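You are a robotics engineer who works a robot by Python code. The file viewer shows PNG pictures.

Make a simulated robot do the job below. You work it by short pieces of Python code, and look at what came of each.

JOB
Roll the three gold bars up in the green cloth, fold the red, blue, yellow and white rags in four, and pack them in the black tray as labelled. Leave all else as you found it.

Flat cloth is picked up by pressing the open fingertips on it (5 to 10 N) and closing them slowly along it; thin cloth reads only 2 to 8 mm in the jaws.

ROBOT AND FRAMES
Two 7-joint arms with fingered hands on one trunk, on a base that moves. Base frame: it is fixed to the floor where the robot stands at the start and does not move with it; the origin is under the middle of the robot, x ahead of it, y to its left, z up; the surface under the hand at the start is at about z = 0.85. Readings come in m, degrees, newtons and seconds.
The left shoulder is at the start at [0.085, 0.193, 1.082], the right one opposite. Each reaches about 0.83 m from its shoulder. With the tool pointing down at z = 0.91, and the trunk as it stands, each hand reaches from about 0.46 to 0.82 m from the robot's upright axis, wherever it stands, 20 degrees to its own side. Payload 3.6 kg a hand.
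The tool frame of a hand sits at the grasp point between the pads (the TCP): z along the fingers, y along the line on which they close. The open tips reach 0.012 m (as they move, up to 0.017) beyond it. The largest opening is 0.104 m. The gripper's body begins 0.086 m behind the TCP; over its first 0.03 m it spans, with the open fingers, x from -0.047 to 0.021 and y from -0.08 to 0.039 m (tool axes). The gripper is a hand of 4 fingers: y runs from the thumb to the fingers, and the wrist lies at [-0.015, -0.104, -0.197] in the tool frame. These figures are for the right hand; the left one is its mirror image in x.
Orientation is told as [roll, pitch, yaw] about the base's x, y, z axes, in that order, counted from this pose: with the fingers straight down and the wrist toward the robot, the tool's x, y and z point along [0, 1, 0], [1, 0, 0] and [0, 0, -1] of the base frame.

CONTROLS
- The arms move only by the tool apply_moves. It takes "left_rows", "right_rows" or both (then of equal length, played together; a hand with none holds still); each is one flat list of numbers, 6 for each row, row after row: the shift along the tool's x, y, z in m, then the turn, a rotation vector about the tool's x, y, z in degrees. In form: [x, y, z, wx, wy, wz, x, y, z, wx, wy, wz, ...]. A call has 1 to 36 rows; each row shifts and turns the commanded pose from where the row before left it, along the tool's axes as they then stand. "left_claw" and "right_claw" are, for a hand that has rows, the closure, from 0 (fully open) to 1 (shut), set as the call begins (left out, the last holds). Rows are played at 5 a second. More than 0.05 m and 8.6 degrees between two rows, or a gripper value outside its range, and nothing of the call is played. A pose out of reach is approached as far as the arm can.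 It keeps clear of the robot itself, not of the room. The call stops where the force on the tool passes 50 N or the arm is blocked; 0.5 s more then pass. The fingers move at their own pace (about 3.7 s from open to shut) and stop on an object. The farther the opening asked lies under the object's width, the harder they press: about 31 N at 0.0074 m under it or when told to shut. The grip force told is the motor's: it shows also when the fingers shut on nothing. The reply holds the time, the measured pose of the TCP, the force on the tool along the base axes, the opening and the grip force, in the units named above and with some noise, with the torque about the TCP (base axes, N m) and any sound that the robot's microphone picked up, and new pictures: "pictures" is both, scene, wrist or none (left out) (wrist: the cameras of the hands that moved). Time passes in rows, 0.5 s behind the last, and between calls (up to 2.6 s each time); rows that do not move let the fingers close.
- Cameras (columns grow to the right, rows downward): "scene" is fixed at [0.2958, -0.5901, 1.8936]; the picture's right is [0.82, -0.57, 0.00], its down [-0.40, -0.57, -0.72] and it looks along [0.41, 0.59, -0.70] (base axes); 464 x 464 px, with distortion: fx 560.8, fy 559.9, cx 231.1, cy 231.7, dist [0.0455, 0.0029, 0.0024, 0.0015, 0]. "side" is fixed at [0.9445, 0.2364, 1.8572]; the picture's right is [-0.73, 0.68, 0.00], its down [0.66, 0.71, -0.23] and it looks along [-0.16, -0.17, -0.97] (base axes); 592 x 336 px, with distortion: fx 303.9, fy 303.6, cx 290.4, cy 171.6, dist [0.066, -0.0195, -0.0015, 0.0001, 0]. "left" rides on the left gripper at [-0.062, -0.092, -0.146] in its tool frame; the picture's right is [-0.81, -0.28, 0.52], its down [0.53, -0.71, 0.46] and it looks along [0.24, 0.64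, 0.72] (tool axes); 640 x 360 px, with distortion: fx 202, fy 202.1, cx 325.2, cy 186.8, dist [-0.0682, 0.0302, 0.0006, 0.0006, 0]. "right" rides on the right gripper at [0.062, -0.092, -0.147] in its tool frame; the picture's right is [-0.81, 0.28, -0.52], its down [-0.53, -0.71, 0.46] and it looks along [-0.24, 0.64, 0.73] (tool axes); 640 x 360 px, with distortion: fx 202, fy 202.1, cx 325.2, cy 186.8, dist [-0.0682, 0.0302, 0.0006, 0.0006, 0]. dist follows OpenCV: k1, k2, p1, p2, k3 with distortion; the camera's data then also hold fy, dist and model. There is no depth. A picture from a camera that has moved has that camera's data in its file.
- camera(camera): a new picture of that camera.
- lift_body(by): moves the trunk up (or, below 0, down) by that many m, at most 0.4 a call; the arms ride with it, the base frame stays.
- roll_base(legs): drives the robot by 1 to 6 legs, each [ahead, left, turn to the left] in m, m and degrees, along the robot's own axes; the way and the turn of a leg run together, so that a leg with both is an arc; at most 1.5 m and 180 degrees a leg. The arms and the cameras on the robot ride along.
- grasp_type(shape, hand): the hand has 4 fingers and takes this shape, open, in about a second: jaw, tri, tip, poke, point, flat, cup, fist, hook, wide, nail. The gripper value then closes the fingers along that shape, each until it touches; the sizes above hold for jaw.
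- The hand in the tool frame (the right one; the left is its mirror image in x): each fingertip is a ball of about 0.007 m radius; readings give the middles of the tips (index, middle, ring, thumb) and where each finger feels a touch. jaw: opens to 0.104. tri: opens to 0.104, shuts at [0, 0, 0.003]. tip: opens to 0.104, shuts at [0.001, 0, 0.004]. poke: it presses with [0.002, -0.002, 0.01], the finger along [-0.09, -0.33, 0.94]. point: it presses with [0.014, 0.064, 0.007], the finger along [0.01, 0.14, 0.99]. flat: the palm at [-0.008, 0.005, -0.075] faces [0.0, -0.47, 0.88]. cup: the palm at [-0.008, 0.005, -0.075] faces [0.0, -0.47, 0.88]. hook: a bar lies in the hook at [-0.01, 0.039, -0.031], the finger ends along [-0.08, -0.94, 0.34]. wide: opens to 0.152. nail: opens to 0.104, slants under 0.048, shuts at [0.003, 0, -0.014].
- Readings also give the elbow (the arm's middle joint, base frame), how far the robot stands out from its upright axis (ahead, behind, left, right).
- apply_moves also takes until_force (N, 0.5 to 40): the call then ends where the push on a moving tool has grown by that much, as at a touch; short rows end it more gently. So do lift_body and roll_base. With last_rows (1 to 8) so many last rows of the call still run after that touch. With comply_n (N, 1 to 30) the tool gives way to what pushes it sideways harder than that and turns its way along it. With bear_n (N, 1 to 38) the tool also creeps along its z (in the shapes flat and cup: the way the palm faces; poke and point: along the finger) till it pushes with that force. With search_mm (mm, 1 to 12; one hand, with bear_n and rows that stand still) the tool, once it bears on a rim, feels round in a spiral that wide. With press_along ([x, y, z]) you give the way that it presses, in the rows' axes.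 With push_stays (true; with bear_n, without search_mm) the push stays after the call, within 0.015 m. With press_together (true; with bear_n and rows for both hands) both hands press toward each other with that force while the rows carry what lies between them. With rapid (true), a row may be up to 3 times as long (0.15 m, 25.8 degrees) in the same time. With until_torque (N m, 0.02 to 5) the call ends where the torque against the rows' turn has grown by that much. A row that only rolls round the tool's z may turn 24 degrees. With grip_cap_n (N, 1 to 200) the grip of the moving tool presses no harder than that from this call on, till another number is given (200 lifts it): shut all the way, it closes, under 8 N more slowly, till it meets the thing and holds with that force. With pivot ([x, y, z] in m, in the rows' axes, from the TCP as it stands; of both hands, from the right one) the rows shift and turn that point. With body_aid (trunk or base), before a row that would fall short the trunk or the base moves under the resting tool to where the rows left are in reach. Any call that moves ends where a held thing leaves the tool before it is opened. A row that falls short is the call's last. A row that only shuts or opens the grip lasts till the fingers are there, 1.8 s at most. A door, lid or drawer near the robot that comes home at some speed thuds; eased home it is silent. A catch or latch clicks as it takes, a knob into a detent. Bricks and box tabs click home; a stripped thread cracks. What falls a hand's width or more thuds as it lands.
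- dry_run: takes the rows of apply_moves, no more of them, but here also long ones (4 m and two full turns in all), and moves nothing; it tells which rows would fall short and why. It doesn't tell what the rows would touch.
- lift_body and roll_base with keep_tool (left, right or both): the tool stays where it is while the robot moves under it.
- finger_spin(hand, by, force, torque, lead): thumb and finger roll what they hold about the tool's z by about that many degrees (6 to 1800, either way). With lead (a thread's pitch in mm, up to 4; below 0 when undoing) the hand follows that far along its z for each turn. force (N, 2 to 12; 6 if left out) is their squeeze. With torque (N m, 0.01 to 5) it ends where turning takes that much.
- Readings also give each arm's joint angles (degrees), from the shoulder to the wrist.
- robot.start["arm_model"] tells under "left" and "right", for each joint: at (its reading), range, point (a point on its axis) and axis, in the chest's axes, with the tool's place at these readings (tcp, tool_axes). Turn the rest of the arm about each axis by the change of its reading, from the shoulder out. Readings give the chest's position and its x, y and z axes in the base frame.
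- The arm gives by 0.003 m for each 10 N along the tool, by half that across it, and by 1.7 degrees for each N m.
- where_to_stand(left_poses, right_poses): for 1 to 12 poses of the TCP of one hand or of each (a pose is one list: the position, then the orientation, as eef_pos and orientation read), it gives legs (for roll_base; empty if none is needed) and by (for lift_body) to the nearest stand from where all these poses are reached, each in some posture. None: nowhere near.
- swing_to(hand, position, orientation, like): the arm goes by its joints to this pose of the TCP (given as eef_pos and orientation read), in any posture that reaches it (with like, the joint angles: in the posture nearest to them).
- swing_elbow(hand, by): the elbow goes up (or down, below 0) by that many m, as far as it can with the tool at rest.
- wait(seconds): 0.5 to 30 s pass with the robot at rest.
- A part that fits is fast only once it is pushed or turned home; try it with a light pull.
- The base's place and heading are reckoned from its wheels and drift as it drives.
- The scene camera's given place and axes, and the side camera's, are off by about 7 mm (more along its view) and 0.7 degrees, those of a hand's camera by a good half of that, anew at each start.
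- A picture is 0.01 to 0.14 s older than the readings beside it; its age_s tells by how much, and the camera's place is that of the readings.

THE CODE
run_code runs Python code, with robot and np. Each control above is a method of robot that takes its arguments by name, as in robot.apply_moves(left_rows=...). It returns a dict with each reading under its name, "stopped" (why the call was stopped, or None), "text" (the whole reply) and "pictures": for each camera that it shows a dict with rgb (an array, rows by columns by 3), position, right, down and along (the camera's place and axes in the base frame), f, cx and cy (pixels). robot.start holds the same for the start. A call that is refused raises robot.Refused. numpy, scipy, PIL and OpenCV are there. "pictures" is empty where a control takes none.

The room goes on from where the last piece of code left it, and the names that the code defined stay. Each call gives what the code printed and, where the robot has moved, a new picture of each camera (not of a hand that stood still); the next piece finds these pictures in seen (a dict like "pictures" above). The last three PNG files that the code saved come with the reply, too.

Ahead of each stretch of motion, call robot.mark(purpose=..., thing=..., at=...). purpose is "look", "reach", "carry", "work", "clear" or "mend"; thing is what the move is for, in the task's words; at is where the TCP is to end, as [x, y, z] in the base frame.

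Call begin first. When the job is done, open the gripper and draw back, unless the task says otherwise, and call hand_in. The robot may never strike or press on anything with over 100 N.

Request:
begin()

```text
The code runs in /workdir/runs/start0.
time_s: 0.0
left_eef_pos: [0.4993, 0.2543, 0.9832]
left_orientation: [0.0, -0.1, 0.0]
left_ft_force: [0.0, 0.0, 0.0]
left_wrist_torque: [0.0, 0.0, 0.0]
left_gripper_width: 0.1037
left_grasp_force: 0.2
left_shape: jaw
left_fingertips: [[-0.0055, 0.0581, 0.0027], [0.0106, 0.0591, 0.0043], [0.0277, 0.0606, 0.0001], [-0.0004, -0.0586, 0.0017]]
left_joint angles: [95.8, 61.9, -35.5, 124.0, 64.9, -98.1, 46.7]
left_elbow: [0.239, 0.46, 1.027]
right_eef_pos: [0.5576, -0.2067, 1.0459]
right_orientation: [-0.1, 0.0, 0.1]
right_ft_force: [0.0, 0.0, 0.0]
right_wrist_torque: [0.0, 0.0, 0.0]
right_gripper_width: 0.1037
right_grasp_force: 0.0
right_shape: jaw
right_fingertips: [[0.0064, 0.0584, 0.0032], [-0.0106, 0.0587, 0.0045], [-0.0277, 0.059, -0.0004], [-0.0009, -0.0597, 0.0027]]
right_joint angles: [124.3, 51.2, -59.9, 107.2, -110.8, 96.5, -131.3]
right_elbow: [0.299, -0.42, 1.099]
trunk travel left (down, up): [-0.312, 0.224]
robot x, y, heading: [0.0007, -0.0022, -0.2]
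stands out: [0.63, 0.28, 0.54, 0.5]
chest position: [0.068, -0.0, 1.0931]
chest axes: [[0.8326, 0.0, -0.5539], [0.0, 1.0, 0.0], [0.5539, 0.0, 0.8326]]
at 0 s; pictures: scene, right, left, side
```

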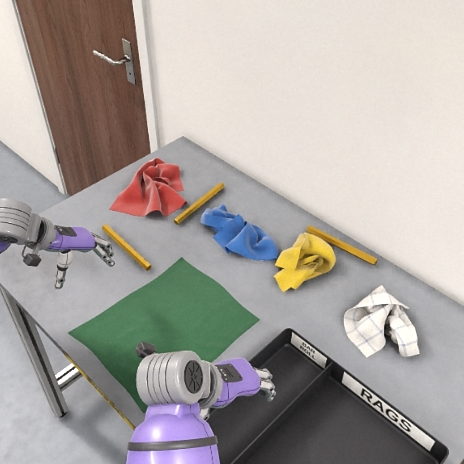

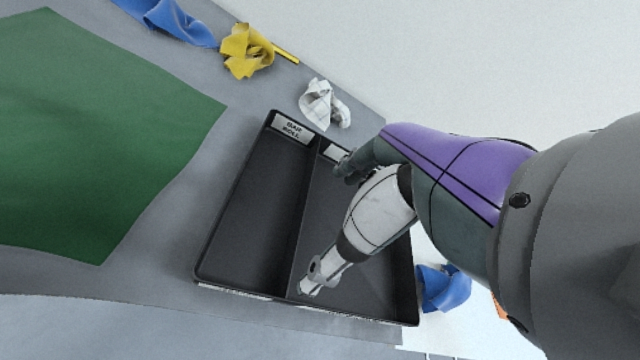

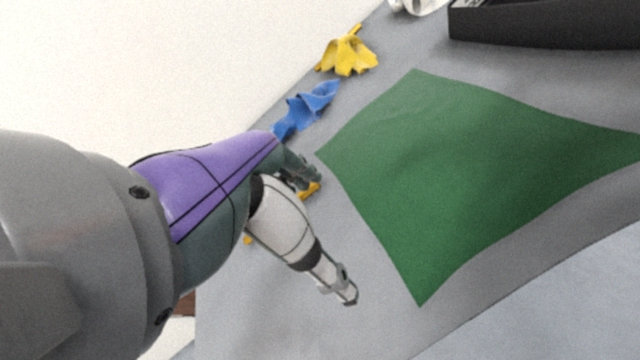

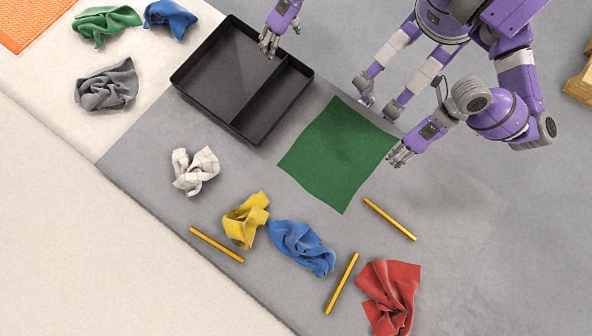

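```python
import numpy as np, cv2
from PIL import Image
S=robot.start
print(S.keys())
for k,v in S['pictures'].items():
    print(k,{a:(b if a!='rgb' else b.shape) for a,b in v.items()})
print(S['arm_model'])
import os
print(os.getcwd(), os.listdir('.'))
```

```text
dict_keys(['stopped', 'text', 'time_s', 'left_eef_pos', 'left_orientation', 'left_ft_force', 'left_wrist_torque', 'left_gripper_width', 'left_grasp_force', 'left_shape', 'left_fingertips', 'left_joint angles', 'left_elbow', 'right_eef_pos', 'right_orientation', 'right_ft_force', 'right_wrist_torque', 'right_gripper_width', 'right_grasp_force', 'right_shape', 'right_fingertips', 'right_joint angles', 'right_elbow', 'trunk travel left (down, up)', 'robot x, y, heading', 'stands out', 'chest position', 'chest axes', 'pictures', 'arm_model'])
scene {'position': array([ 0.2958, -0.5901,  1.8936]), 'right': array([ 0.82  , -0.5723,  0.    ]), 'down': array([-0.4   , -0.573 , -0.7153]), 'along': array([ 0.4094,  0.5866, -0.6988]), 'f': 560.8, 'cx': 231.1, 'cy': 231.7, 'fy': 559.9, 'dist': array([0.0455, 0.0029, 0.0024, 0.0015, 0.    ]), 'model': 'radial', 'age_s': 0.093, 'rgb': (464, 464, 3)}
right {'position': array([ 0.4655, -0.1437,  1.1926]), 'right': array([ 0.2786, -0.8086,  0.5182]), 'down': array([-0.7125, -0.5358, -0.4531]), 'along': array([ 0.644 , -0.243 , -0.7254]), 'f': 202.0, 'cx': 325.2, 'cy': 186.8, 'fy': 202.1, 'dist': array([-0.0682,  0.0302,  0.0006,  0.0006,  0.    ]), 'model': 'radial', 'age_s': 0.048, 'rgb': (360, 640, 3)}
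left {'position': array([0.4068, 0.1914, 1.1288]), 'right': array([-0.2744, -0.8111, -0.5164]), 'down': array([-0.7139,  0.5316, -0.4558]), 'along': array([ 0.6442,  0.2436, -0.725 ]), 'f': 202.0, 'cx': 325.2, 'cy': 186.8, 'fy': 202.1, 'dist': array([-0.0682,  0.0302,  0.0006,  0.0006,  0.    ]), 'model': 'radial', 'age_s': 0.031, 'rgb': (360, 640, 3)}
side {'position': array([0.9445, 0.2364, 1.8572]), 'right': array([-0.7342,  0.6789,  0.    ]), 'down': array([ 0.6606,  0.7143, -0.2311]), 'along': array([-0.1569, -0.1696, -0.9729]), 'f': 303.9, 'cx': 290.4, 'cy': 171.6, 'fy': 303.6, 'dist': array([ 0.066 , -0.0195, -0.0015,  0.0001,  0.    ]), 'model': 'radial', 'age_s': 0.05, 'rgb': (336, 592, 3)}
{'left': {'at': [95.83, 61.85, -35.5, 123.97, 64.88, -98.09, 46.66], 'range': [[-66.0, 170.0], [-23.0, 147.0], [-147.0, 147.0], [2.0, 144.0], [-164.0, 164.0], [-115.0, 115.0], [-172.0, 172.0]], 'point': [[0.02, 0.1246, 0.0], [0.02, 0.1926, 0.0], [0.0639, 0.2751, 0.0045], [0.1789, 0.4597, 0.0401], [0.2056, 0.4102, 0.1187], [0.2236, 0.2693, 0.2534], [0.2755, 0.2693, 0.2353]], 'axis': [[0.0, -1.0, 0.0], [-0.1015, 0.0, 0.9948], [-0.4693, -0.8817, -0.0479], [0.7731, -0.3841, -0.5048], [-0.0916, 0.7199, -0.688], [-0.24, -0.6865, -0.6863], [-0.9439, -0.0001, 0.3302]], 'slides': [False, False, False, False, False, False, False], 'tcp': [0.4199, 0.2543, 0.1474], 'tool_axes': [[-0.0002, 1.0, -0.0003], [0.8318, 0.0003, 0.5551], [0.5551, -0.0001, -0.8318]]}, 'right': {'at': [124.28, 51.25, -59.87, 107.23, -110.78, 96.53, -131.29], 'range': [[-66.0, 170.0], [-23.0, 147.0], [-147.0, 147.0], [2.0, 144.0], [-164.0, 164.0], [-115.0, 115.0], [-172.0, 172.0]], 'point': [[0.02, -0.1246, 0.0], [0.02, -0.1926, 0.0], [0.0684, -0.2656, 0.033], [0.1894, -0.4201, 0.1332], [0.2162, -0.3682, 0.2102], [0.2376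, -0.2217, 0.3383], [0.2895, -0.2217, 0.3201]], 'axis': [[0.0, -1.0, 0.0], [0.5632, 0.0, -0.8263], [0.5172, -0.7799, 0.3525], [-0.8106, -0.3142, 0.4943], [0.1091, 0.7481, 0.6545], [-0.2504, 0.6579, -0.7103], [0.9433, 0.0007, -0.3319]], 'slides': [False, False, False, False, False, False, False], 'tcp': [0.4337, -0.2067, 0.2319], 'tool_axes': [[-0.0015, 1.0, -0.0023], [0.8328, 0.0025, 0.5536], [0.5536, -0.001, -0.8328]]}}
/workdir/runs/start0 ['now.json', '.link', '.new', '.mark', '.shown', 'printed.txt', 'pics']
at 0 s; pictures: none, as the robot has not moved
```

```python
def K_(c): return np.array([[c['f'],0,c['cx']],[0,c.get('fy',c['f']),c['cy']],[0,0,1.]])
def Rc(c): 
    M=np.array([c['right'],c['down'],c['along']]); U,_,V=np.linalg.svd(M); return U@V
def proj(c,P):
    P=np.asarray(P,float).reshape(-1,3)
    q=(P-c['position'])@Rc(c).T
    x=q[:,0]/q[:,2]; y=q[:,1]/q[:,2]
    k1,k2,p1,p2,k3=c['dist']; r2=x*x+y*y
    d=1+k1*r2+k2*r2*r2+k3*r2**3
    xd=x*d+2*p1*x*y+p2*(r2+2*x*x); yd=y*d+p1*(r2+2*y*y)+2*p2*x*y
    uv=np.stack([c['f']*xd+c['cx'],c.get('fy',c['f'])*yd+c['cy']],1)
    uv[(q[:,2]<=0.01)|(r2>5)]=-1e4
    return uv
def ray(c,uv):
    uv=np.asarray(uv,float).reshape(-1,1,2)
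    n=cv2.undistortPointsIter(uv,K_(c),np.array(c['dist'],float),None,None,(3,100,1e-9)).reshape(-1,2)
    d=np.c_[n,np.ones(len(n))]@Rc(c)
    return d/np.linalg.norm(d,axis=1,keepdims=True)
def unp(c,uv,z=0.85):
    d=ray(c,uv); t=(z-c['position'][2])/d[:,2]
    return c['position']+d*t[:,None]
def tri(obs):
    A=np.zeros((3,3));b=np.zeros(3);L=[]
    for c,uv in obs:
        d=ray(c,uv)[0];M=np.eye(3)-np.outer(d,d);A+=M;b+=M@c['position'];L.append((M,c['position']))
    p=np.linalg.solve(A,b)
    return p,[float(np.linalg.norm(M@(p-o))) for M,o in L]
def ortho(c,x0=0.25,x1=1.1,y0=-0.7,y1=0.7,z=0.85,res=0.001,grid=0.1):
    # up = +x, left = +y
    xs=np.arange(x1,x0,-res); ys=np.arange(y1,y0,-res)
    X,Y=np.meshgrid(xs,ys,indexing='ij')
    uv=proj(c,np.stack([X,Y,np.full_like(X,z)],-1)).reshape(len(xs),len(ys),2).astype(np.float32)
    im=cv2.remap(c['rgb'],uv[...,0],uv[...,1],cv2.INTER_CUBIC)
    im=np.ascontiguousarray(im)
    if grid:
        ov=im.copy()
        for gx in np.arange(np.ceil(x0/grid)*grid,x1,grid):
            r=int(round((x1-gx)/res)); cv2.line(ov,(0,r),(len(ys),r),(0,255,255),1)
        for gy in np.arange(np.ceil(y0/grid)*grid,y1,grid):
            r=int(round((y1-gy)/res)); cv2.line(ov,(r,0),(r,len(xs)),(0,255,255),1)
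        im=cv2.addWeighted(im,0.7,ov,0.3,0)
        for gx in np.arange(np.ceil(x0/grid)*grid,x1,grid):
            r=int(round((x1-gx)/res)); cv2.putText(im,'%.2f'%gx,(2,r-2),0,0.4,(255,0,255),1)
        for gy in np.arange(np.ceil(y0/grid)*grid,y1,grid):
            r=int(round((y1-gy)/res)); cv2.putText(im,'%.2f'%gy,(r+2,12),0,0.4,(255,0,255),1)
    return im
def save(im,name): Image.fromarray(im).save(name+'.png')
def up(im,s): return cv2.resize(im,None,fx=s,fy=s,interpolation=cv2.INTER_CUBIC)
P0=S['pictures']
save(ortho(P0['side']),'o_side'); save(ortho(P0['scene']),'o_scene'); save(up(P0['side']['rgb'],2.5),'side')
```

```text
at 0 s; pictures: o_side.png, o_scene.png, side.png
```

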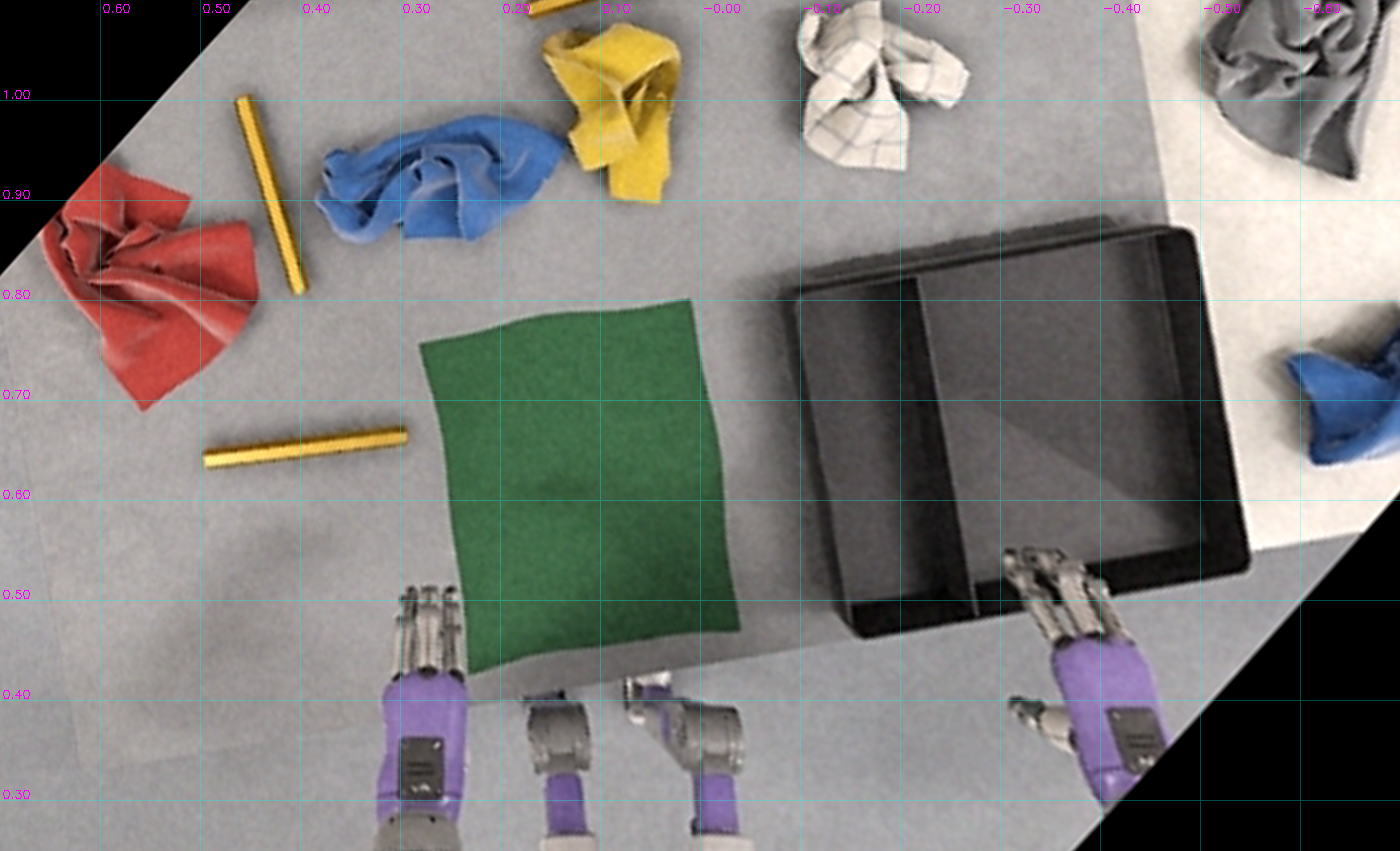

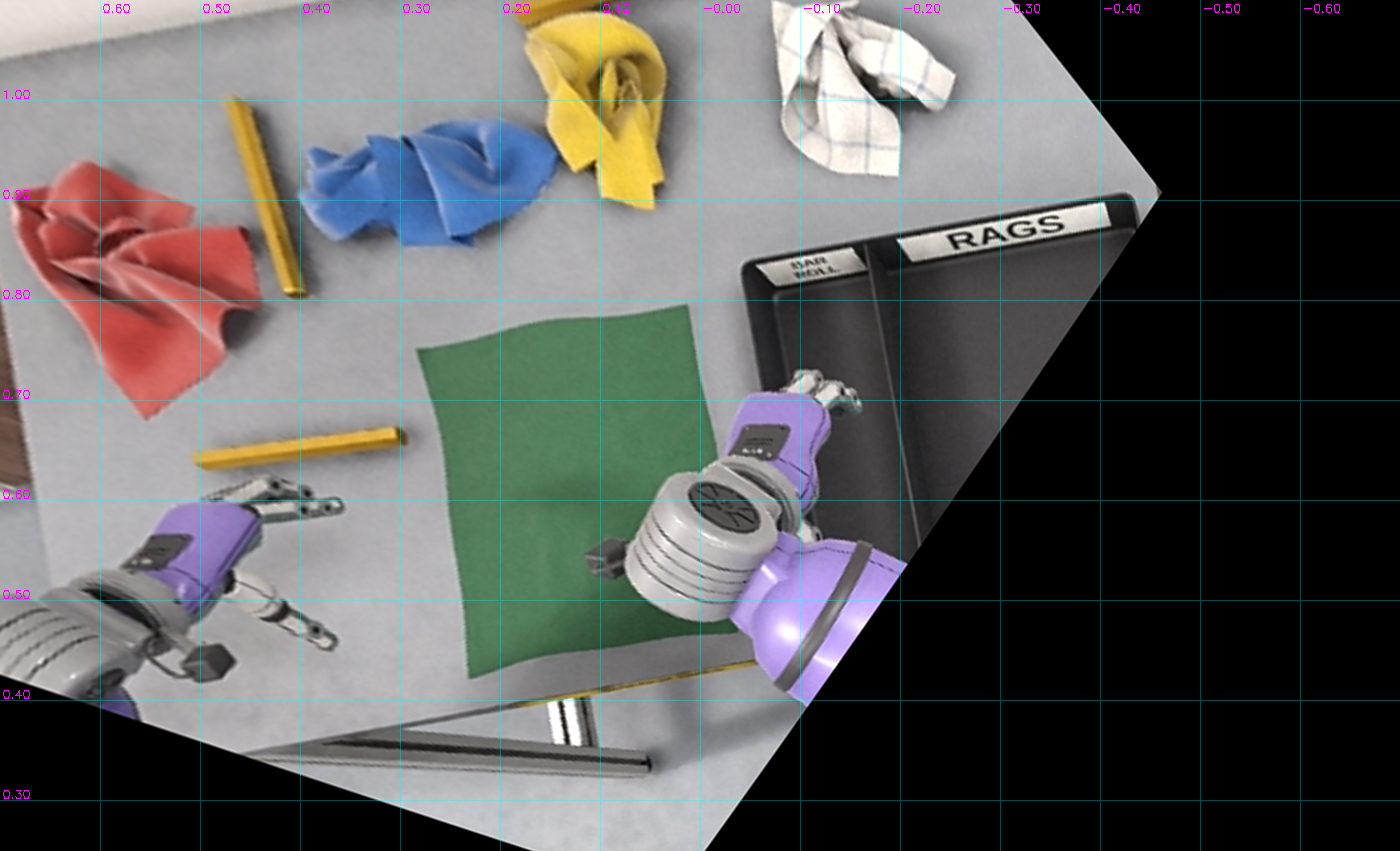

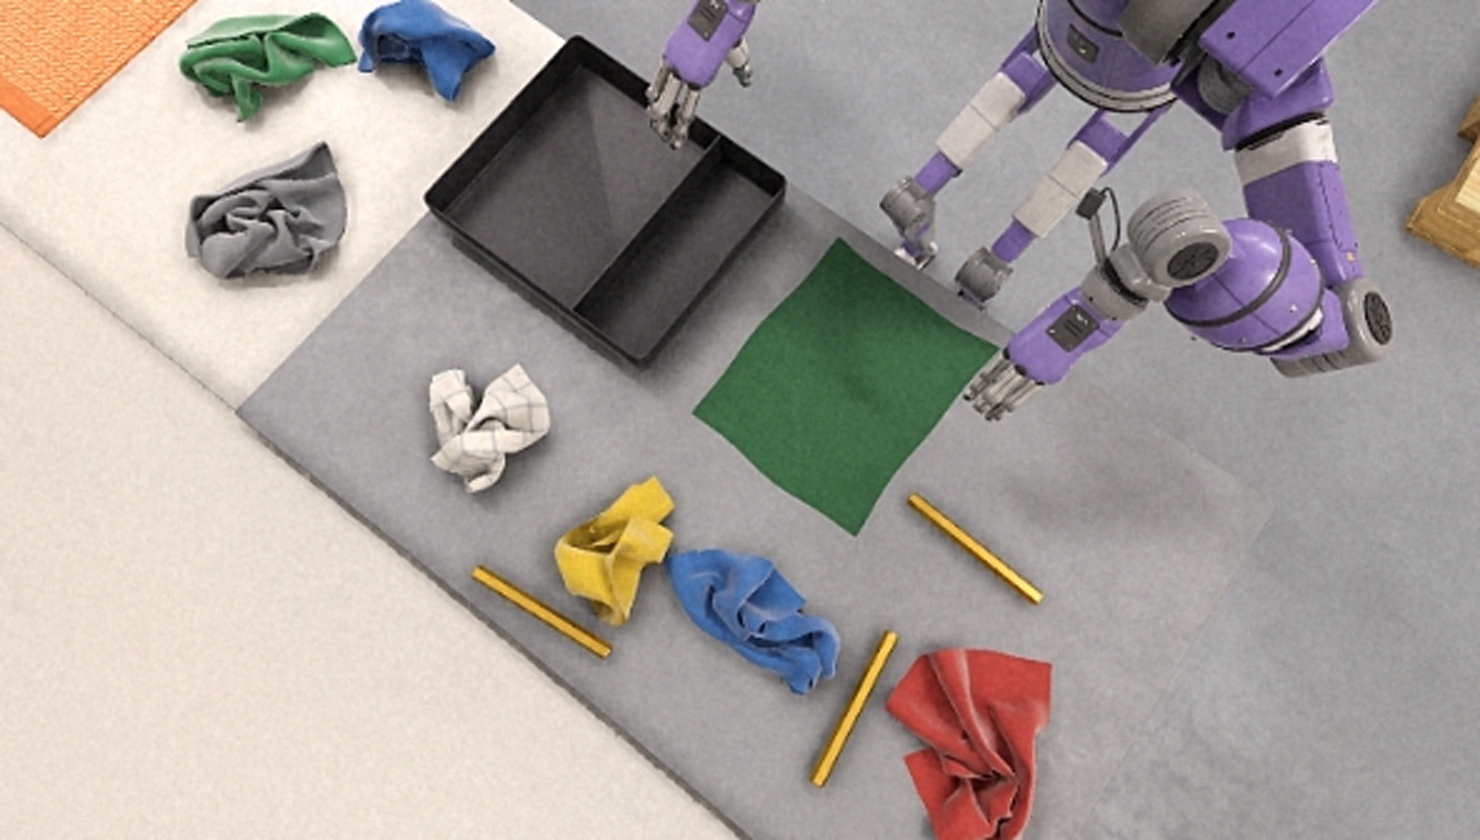

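```python
import time
t=time.time()
r=robot.camera(camera='side'); print(r.keys(), r['text'], time.time()-t)
def snap(cam,n=4):
    ims=[];c=None
    for i in range(n):
        c=robot.camera(camera=cam)['pictures'][cam]; ims.append(c['rgb'].astype(np.float32))
    c=dict(c); c['rgb']=np.clip(np.mean(ims,0),0,255).astype(np.uint8); return c
t=time.time()
C0={k:snap(k,4) for k in ['side','scene','left','right']}
print(time.time()-t)
save(up(C0['scene']['rgb'][130:380,80:440],4),'a'); save(up(C0['side']['rgb'][130:336,150:440],5),'b'); save(up(C0['right']['rgb'],2.2),'c')
```

```text
dict_keys(['stopped', 'text', 'taken', 'pictures']) taken 0.37915968894958496
3.984318256378174
at 0 s; pictures: a.png, b.png, c.png
```

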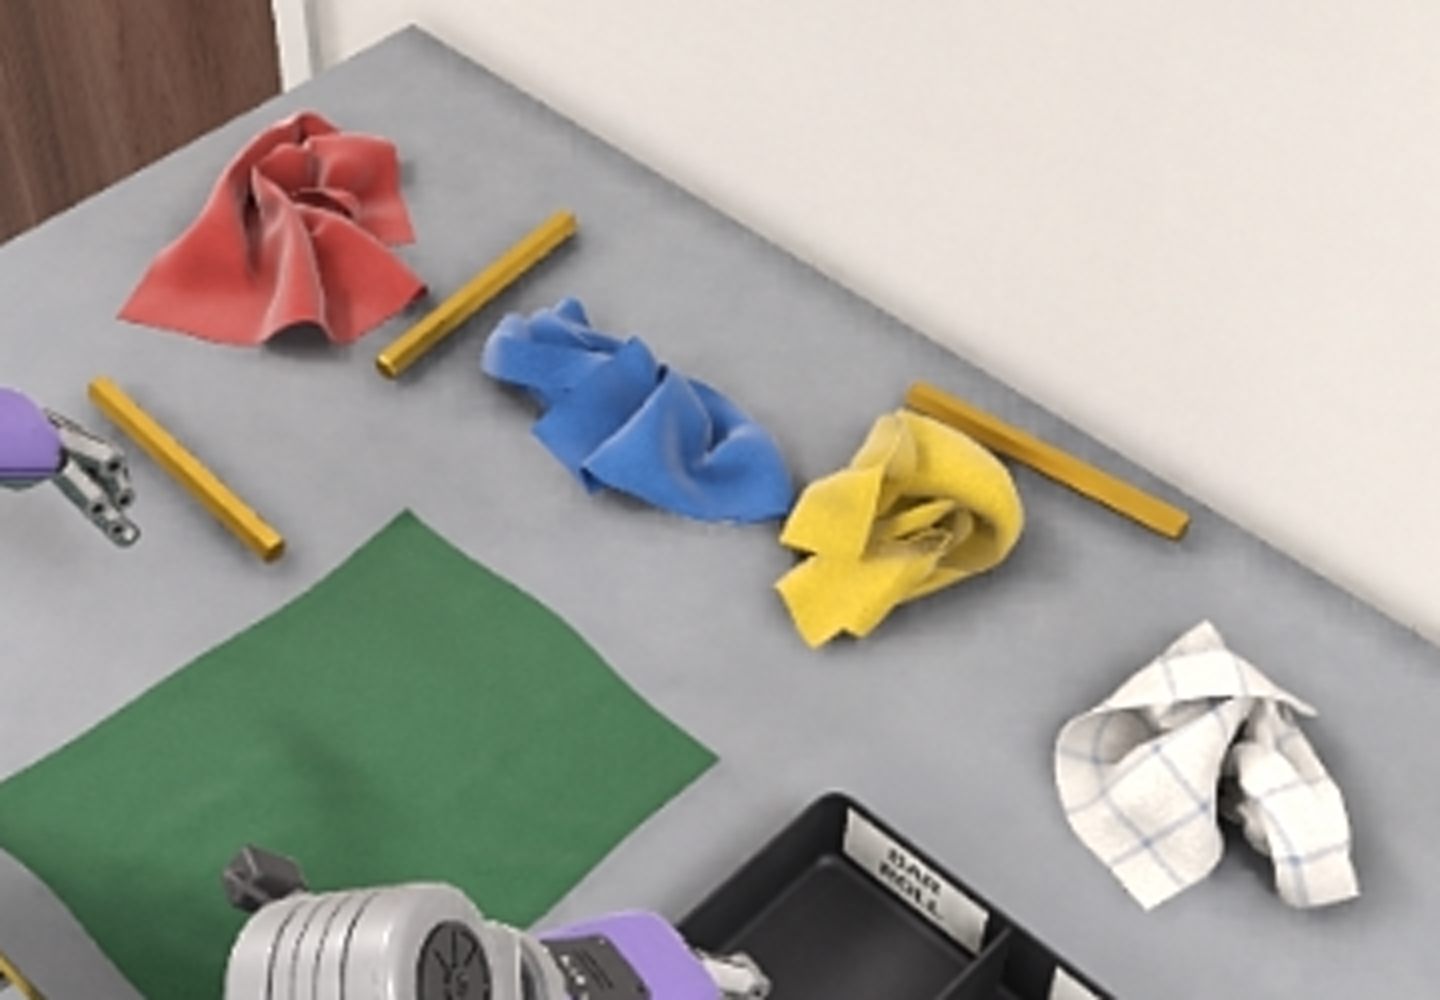

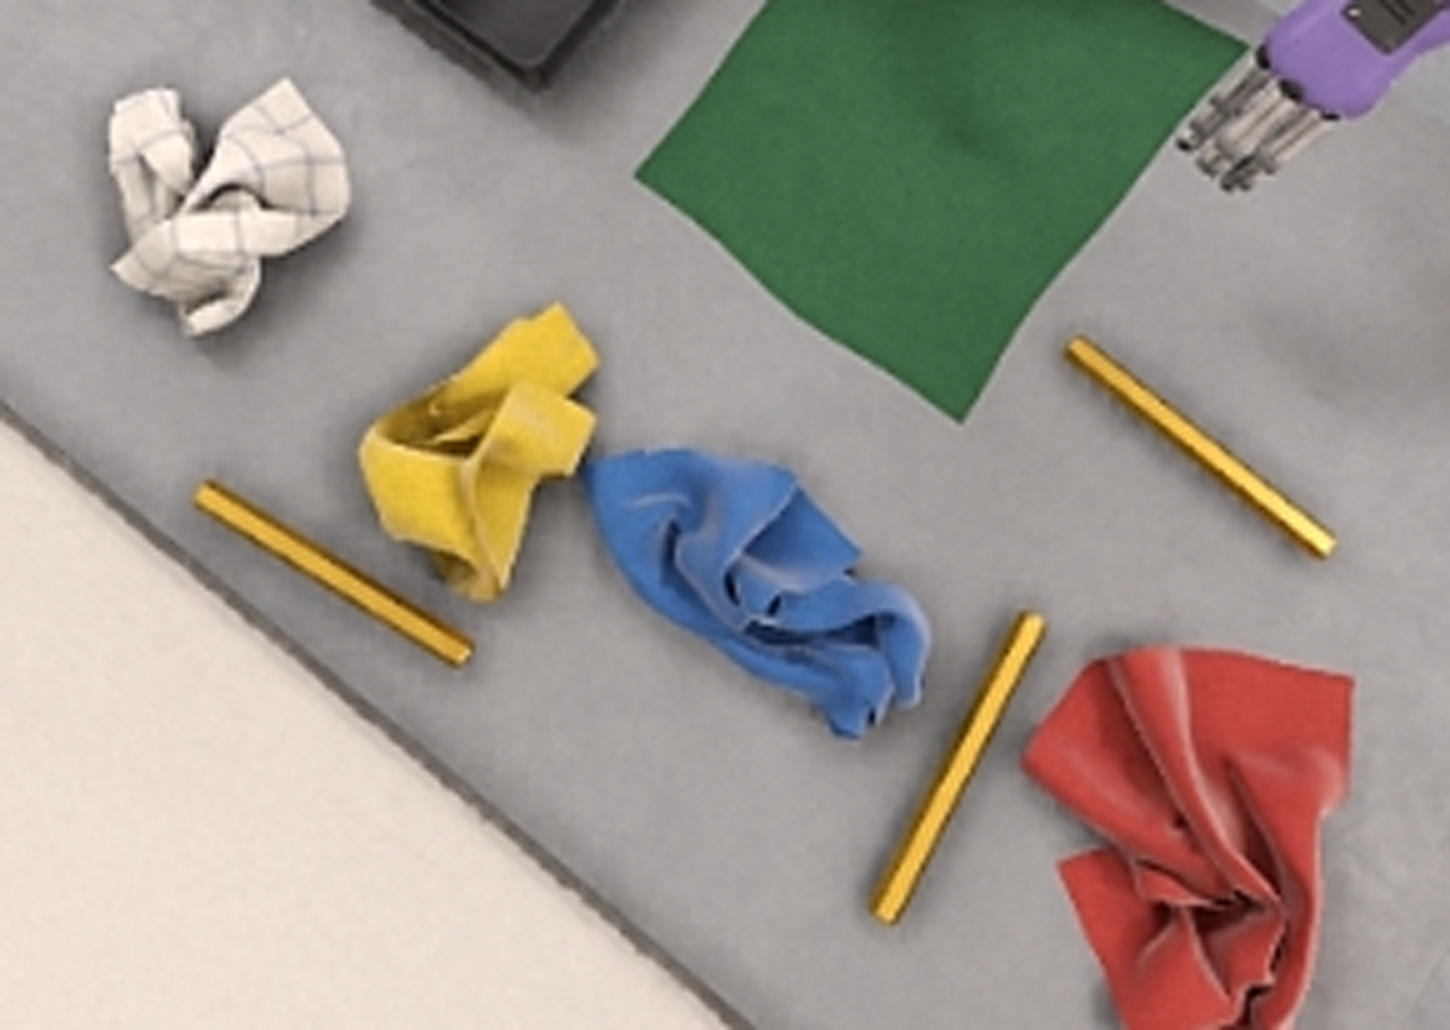

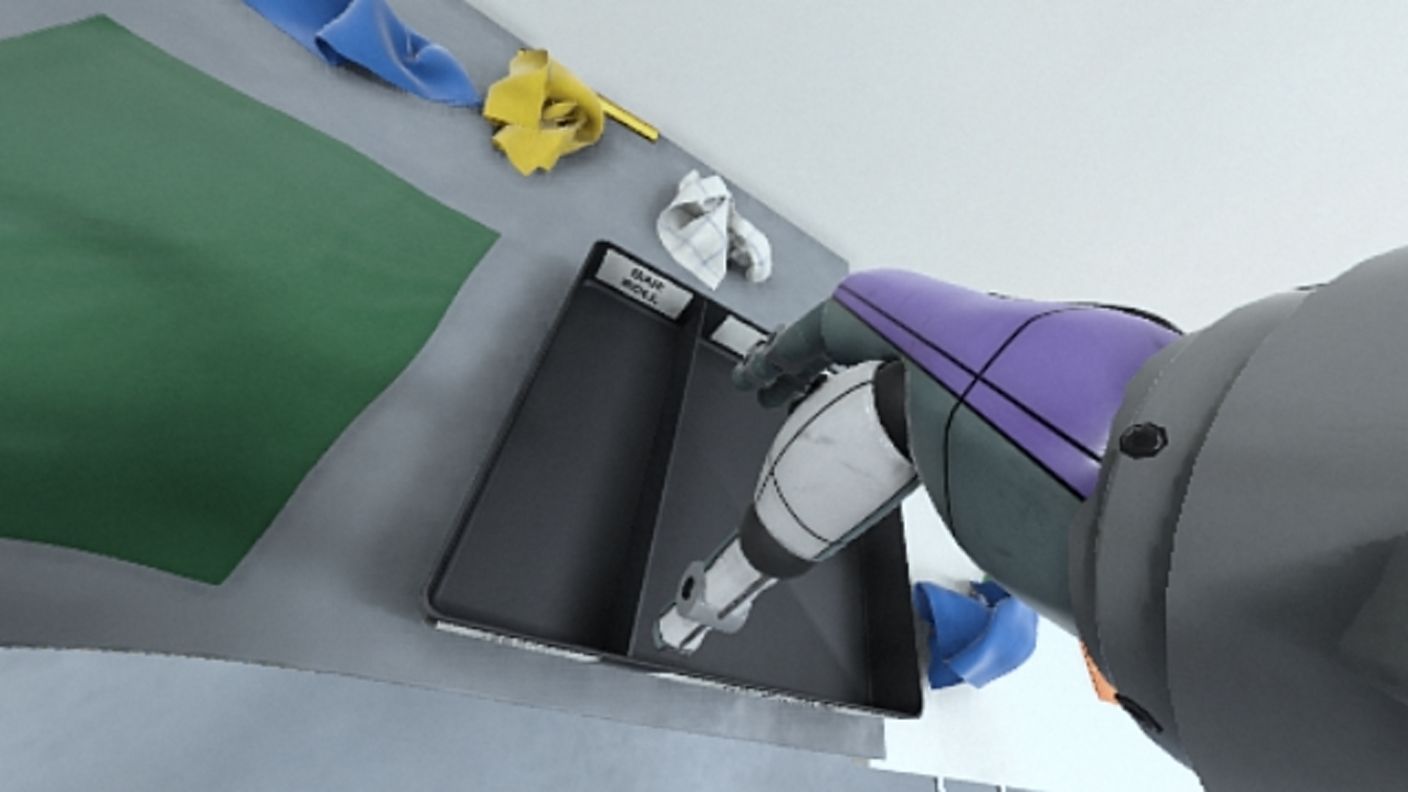

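```python
save(ortho(C0['side'],x0=-0.3,x1=1.3,y0=-0.7,y1=0.8,res=0.0015),'a')
save(ortho(C0['scene'],x0=0.85,x1=1.3,y0=-0.35,y1=0.55,res=0.0007,z=0.858,grid=0.05),'b')
save(ortho(C0['side'],x0=0.85,x1=1.3,y0=-0.35,y1=0.55,res=0.0007,z=0.858,grid=0.05),'c')
print(robot.where_to_stand(right_poses=[[1.107,0.07,0.862,0,0,10]])['text'])
print(robot.where_to_stand(left_poses=[[1.107,0.07,0.862,0,0,10]])['text'])
print(robot.where_to_stand(left_poses=[[1.107,0.07,0.862,0,-20,10]])['text'])
print(robot.where_to_stand(left_poses=[[0.904,0.43,0.862,0,0,-73]])['text'])
print(robot.where_to_stand(left_poses=[[0.904,0.43,0.862,0,0,107]])['text'])
```

```text
legs: [[0.375, 0.075, 0.0], [0.0, 0.0, 15.0]]
by: 0.0
legs: [[0.375, -0.15, 0.0], [0.0, 0.0, -15.0]]
by: 0.0
legs: [[0.375, -0.15, 0.0]]
by: 0.0
legs: [[0.3, 0.225, 0.0], [0.0, 0.0, -15.0]]
by: 0.0
legs: [[0.375, 0.0, 0.0]]
by: 0.0
at 0 s; pictures: scene, side, a.png, b.png, c.png
```

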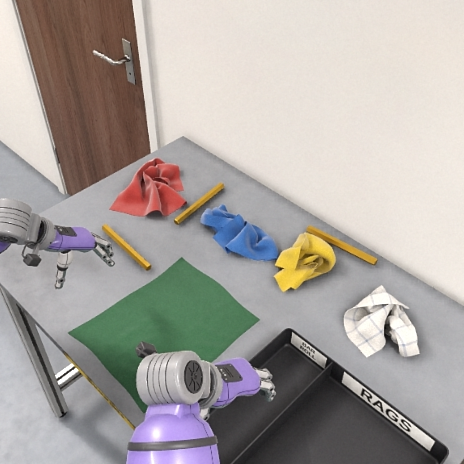

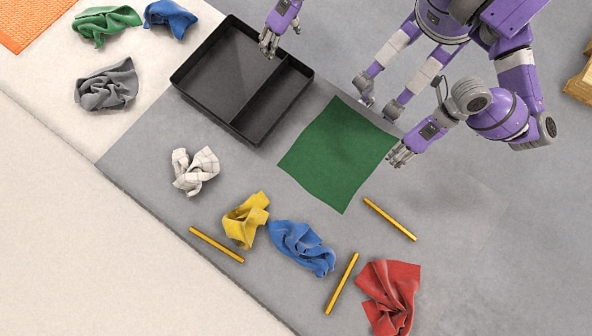

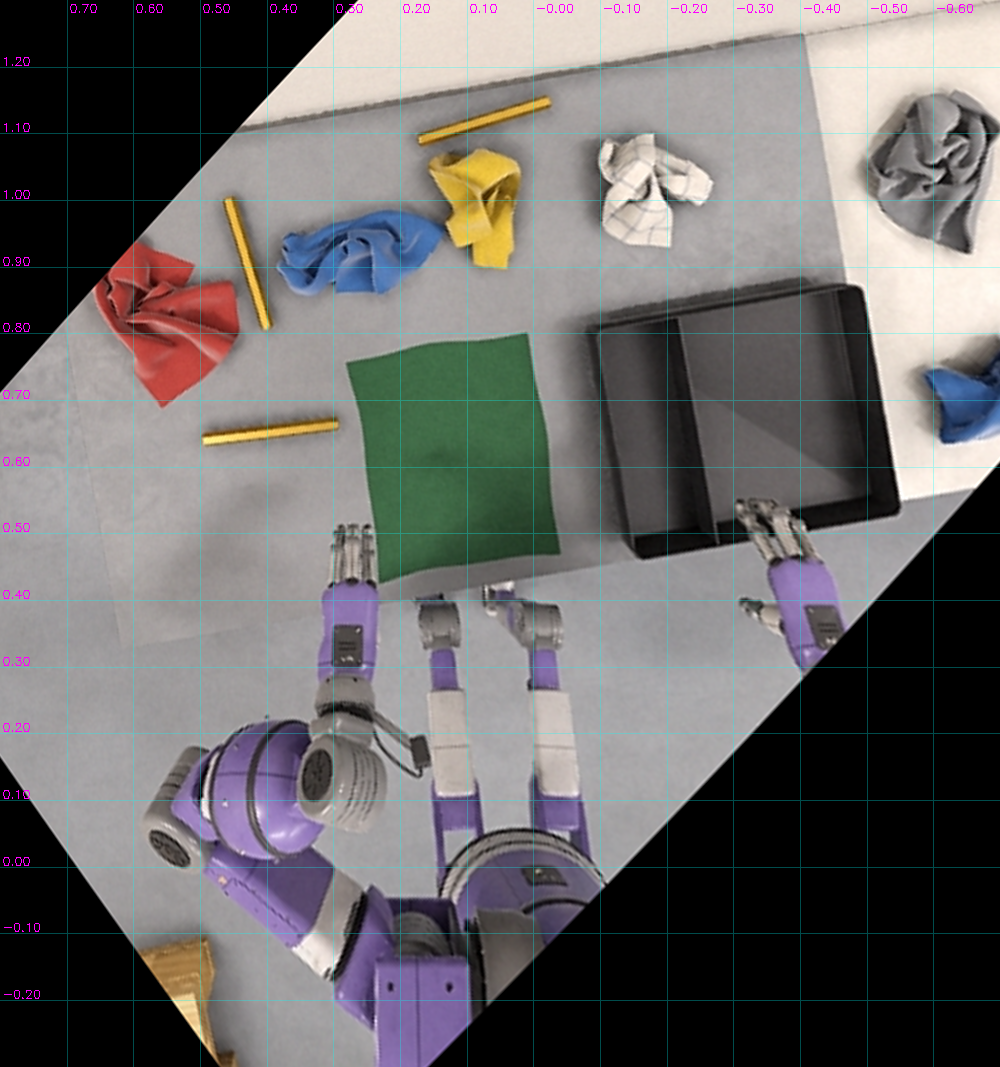

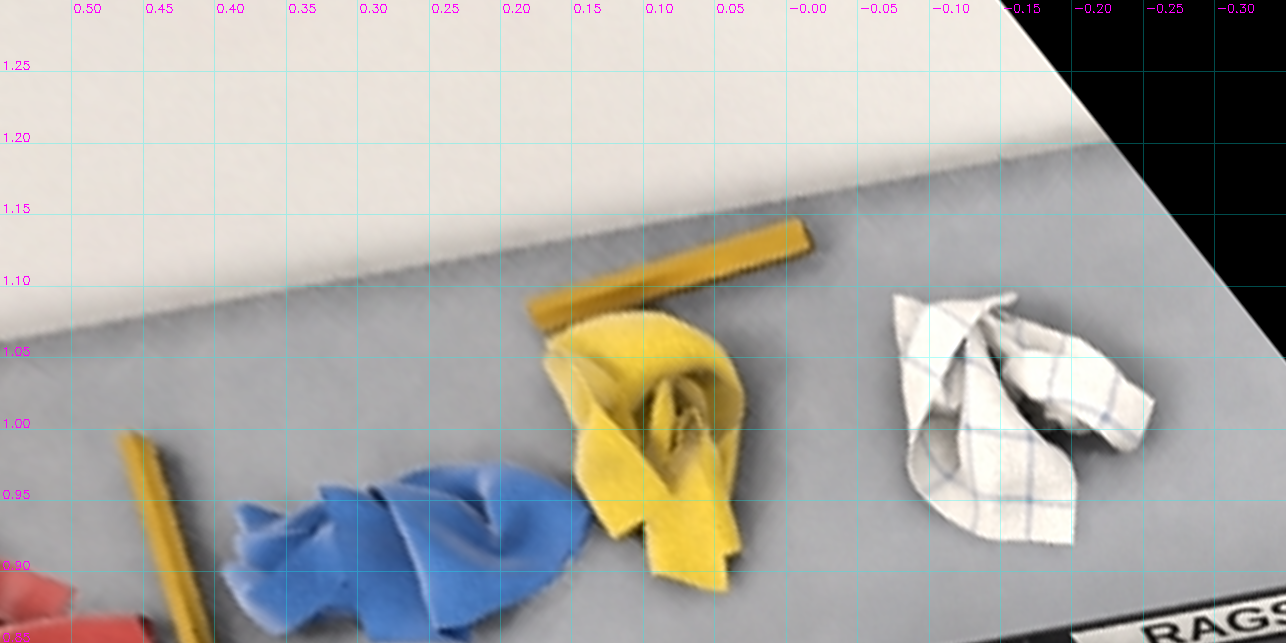

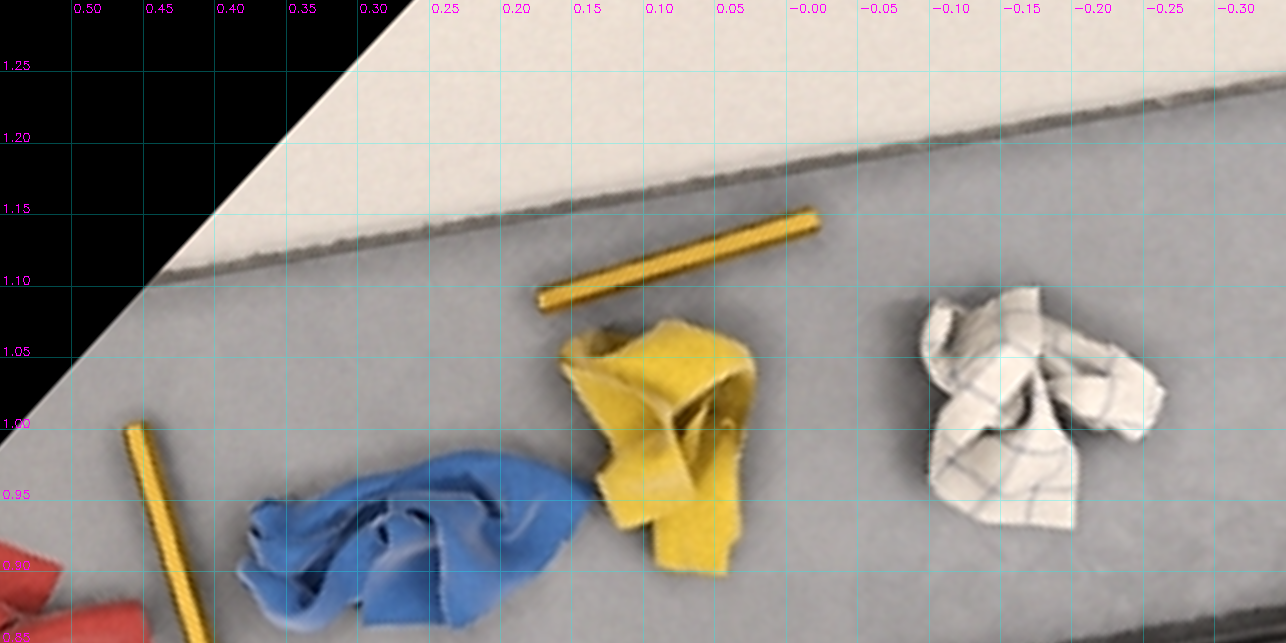

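```python
def crops(cams,pts,h=12,s=8):
    rows=[]
    for cn,c in cams.items():
        row=[]
        for i,p in enumerate(pts):
            u,v=proj(c,p)[0]
            im=np.zeros((2*h*s,2*h*s,3),np.uint8)
            H,W=c['rgb'].shape[:2]
            if -h<u<W+h and -h<v<H+h:
                M=np.array([[s,0,(h-u)*s],[0,s,(h-v)*s]],float)
                im=cv2.warpAffine(c['rgb'],M,(2*h*s,2*h*s),flags=cv2.INTER_CUBIC)
                cv2.circle(im,(h*s,h*s),2,(255,0,0),-1)
                cv2.putText(im,'%s %d'%(cn,i),(2,12),0,0.45,(255,0,255),1)
            cv2.rectangle(im,(0,0),(2*h*s-1,2*h*s-1),(255,255,255),1)
            row.append(im)
        rows.append(np.hstack(row))
    return np.vstack(rows)
def hsv(c): return cv2.cvtColor(c['rgb'],cv2.COLOR_RGB2HSV)
def gmask(c,s=4):
    im=up(c['rgb'],s).astype(float)
    g=im[...,1]-(im[...,0]+im[...,2])/2
    return g
pts=[[0.754,0.281,0.852],[0.798,0.011,0.852],[0.47,-0.038,0.852],[0.424,0.231,0.852],[0.665,0.295,0.858],[0.641,0.497,0.858],[0.806,0.403,0.858],[1.0,0.458,0.858]]
save(crops(C0,pts,h=11,s=8),'a')
```

```text
at 0 s; pictures: a.png
```

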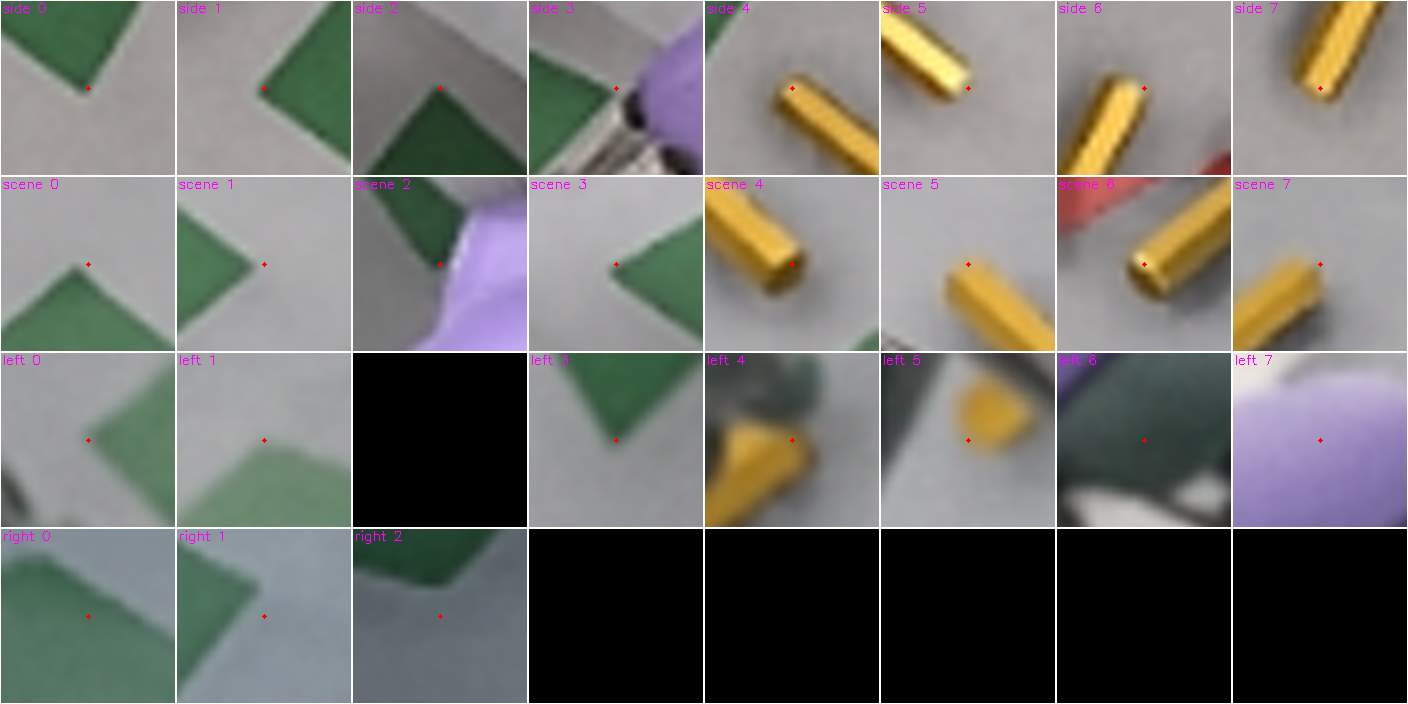

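```python
from scipy.spatial.transform import Rotation as Rot
R0=np.array([[0,1,0],[1,0,0],[0,0,-1.]]).T
def RO(o): return Rot.from_euler('xyz',o,degrees=True).as_matrix()@R0
def OR(R): return Rot.from_matrix(R@R0.T).as_euler('xyz',degrees=True)
ST=S
def pose(h,st=None):
    st=st or ST
    return np.array(st[h+'_eef_pos'],float),RO(st[h+'_orientation'])
def tips(h,st=None):
    st=st or ST
    p,R=pose(h,st); return p+np.array(st[h+'_fingertips'])@R.T
pts2=list(tips('left'))+list(tips('right'))
save(crops(C0,pts2,h=11,s=8),'a')
pts3=[[1.14,-0.018,0.858],[1.084,0.176,0.858],[0.69,0.558,0.852],[0.897,0.042,0.854],[0.928,-0.203,0.853],[1.25,-0.405,0.85],[0.548,-0.545,0.85],[0.872,-0.455,0.85]]
save(crops(C0,pts3,h=11,s=8),'b')
```

```text
at 0 s; pictures: a.png, b.png
```

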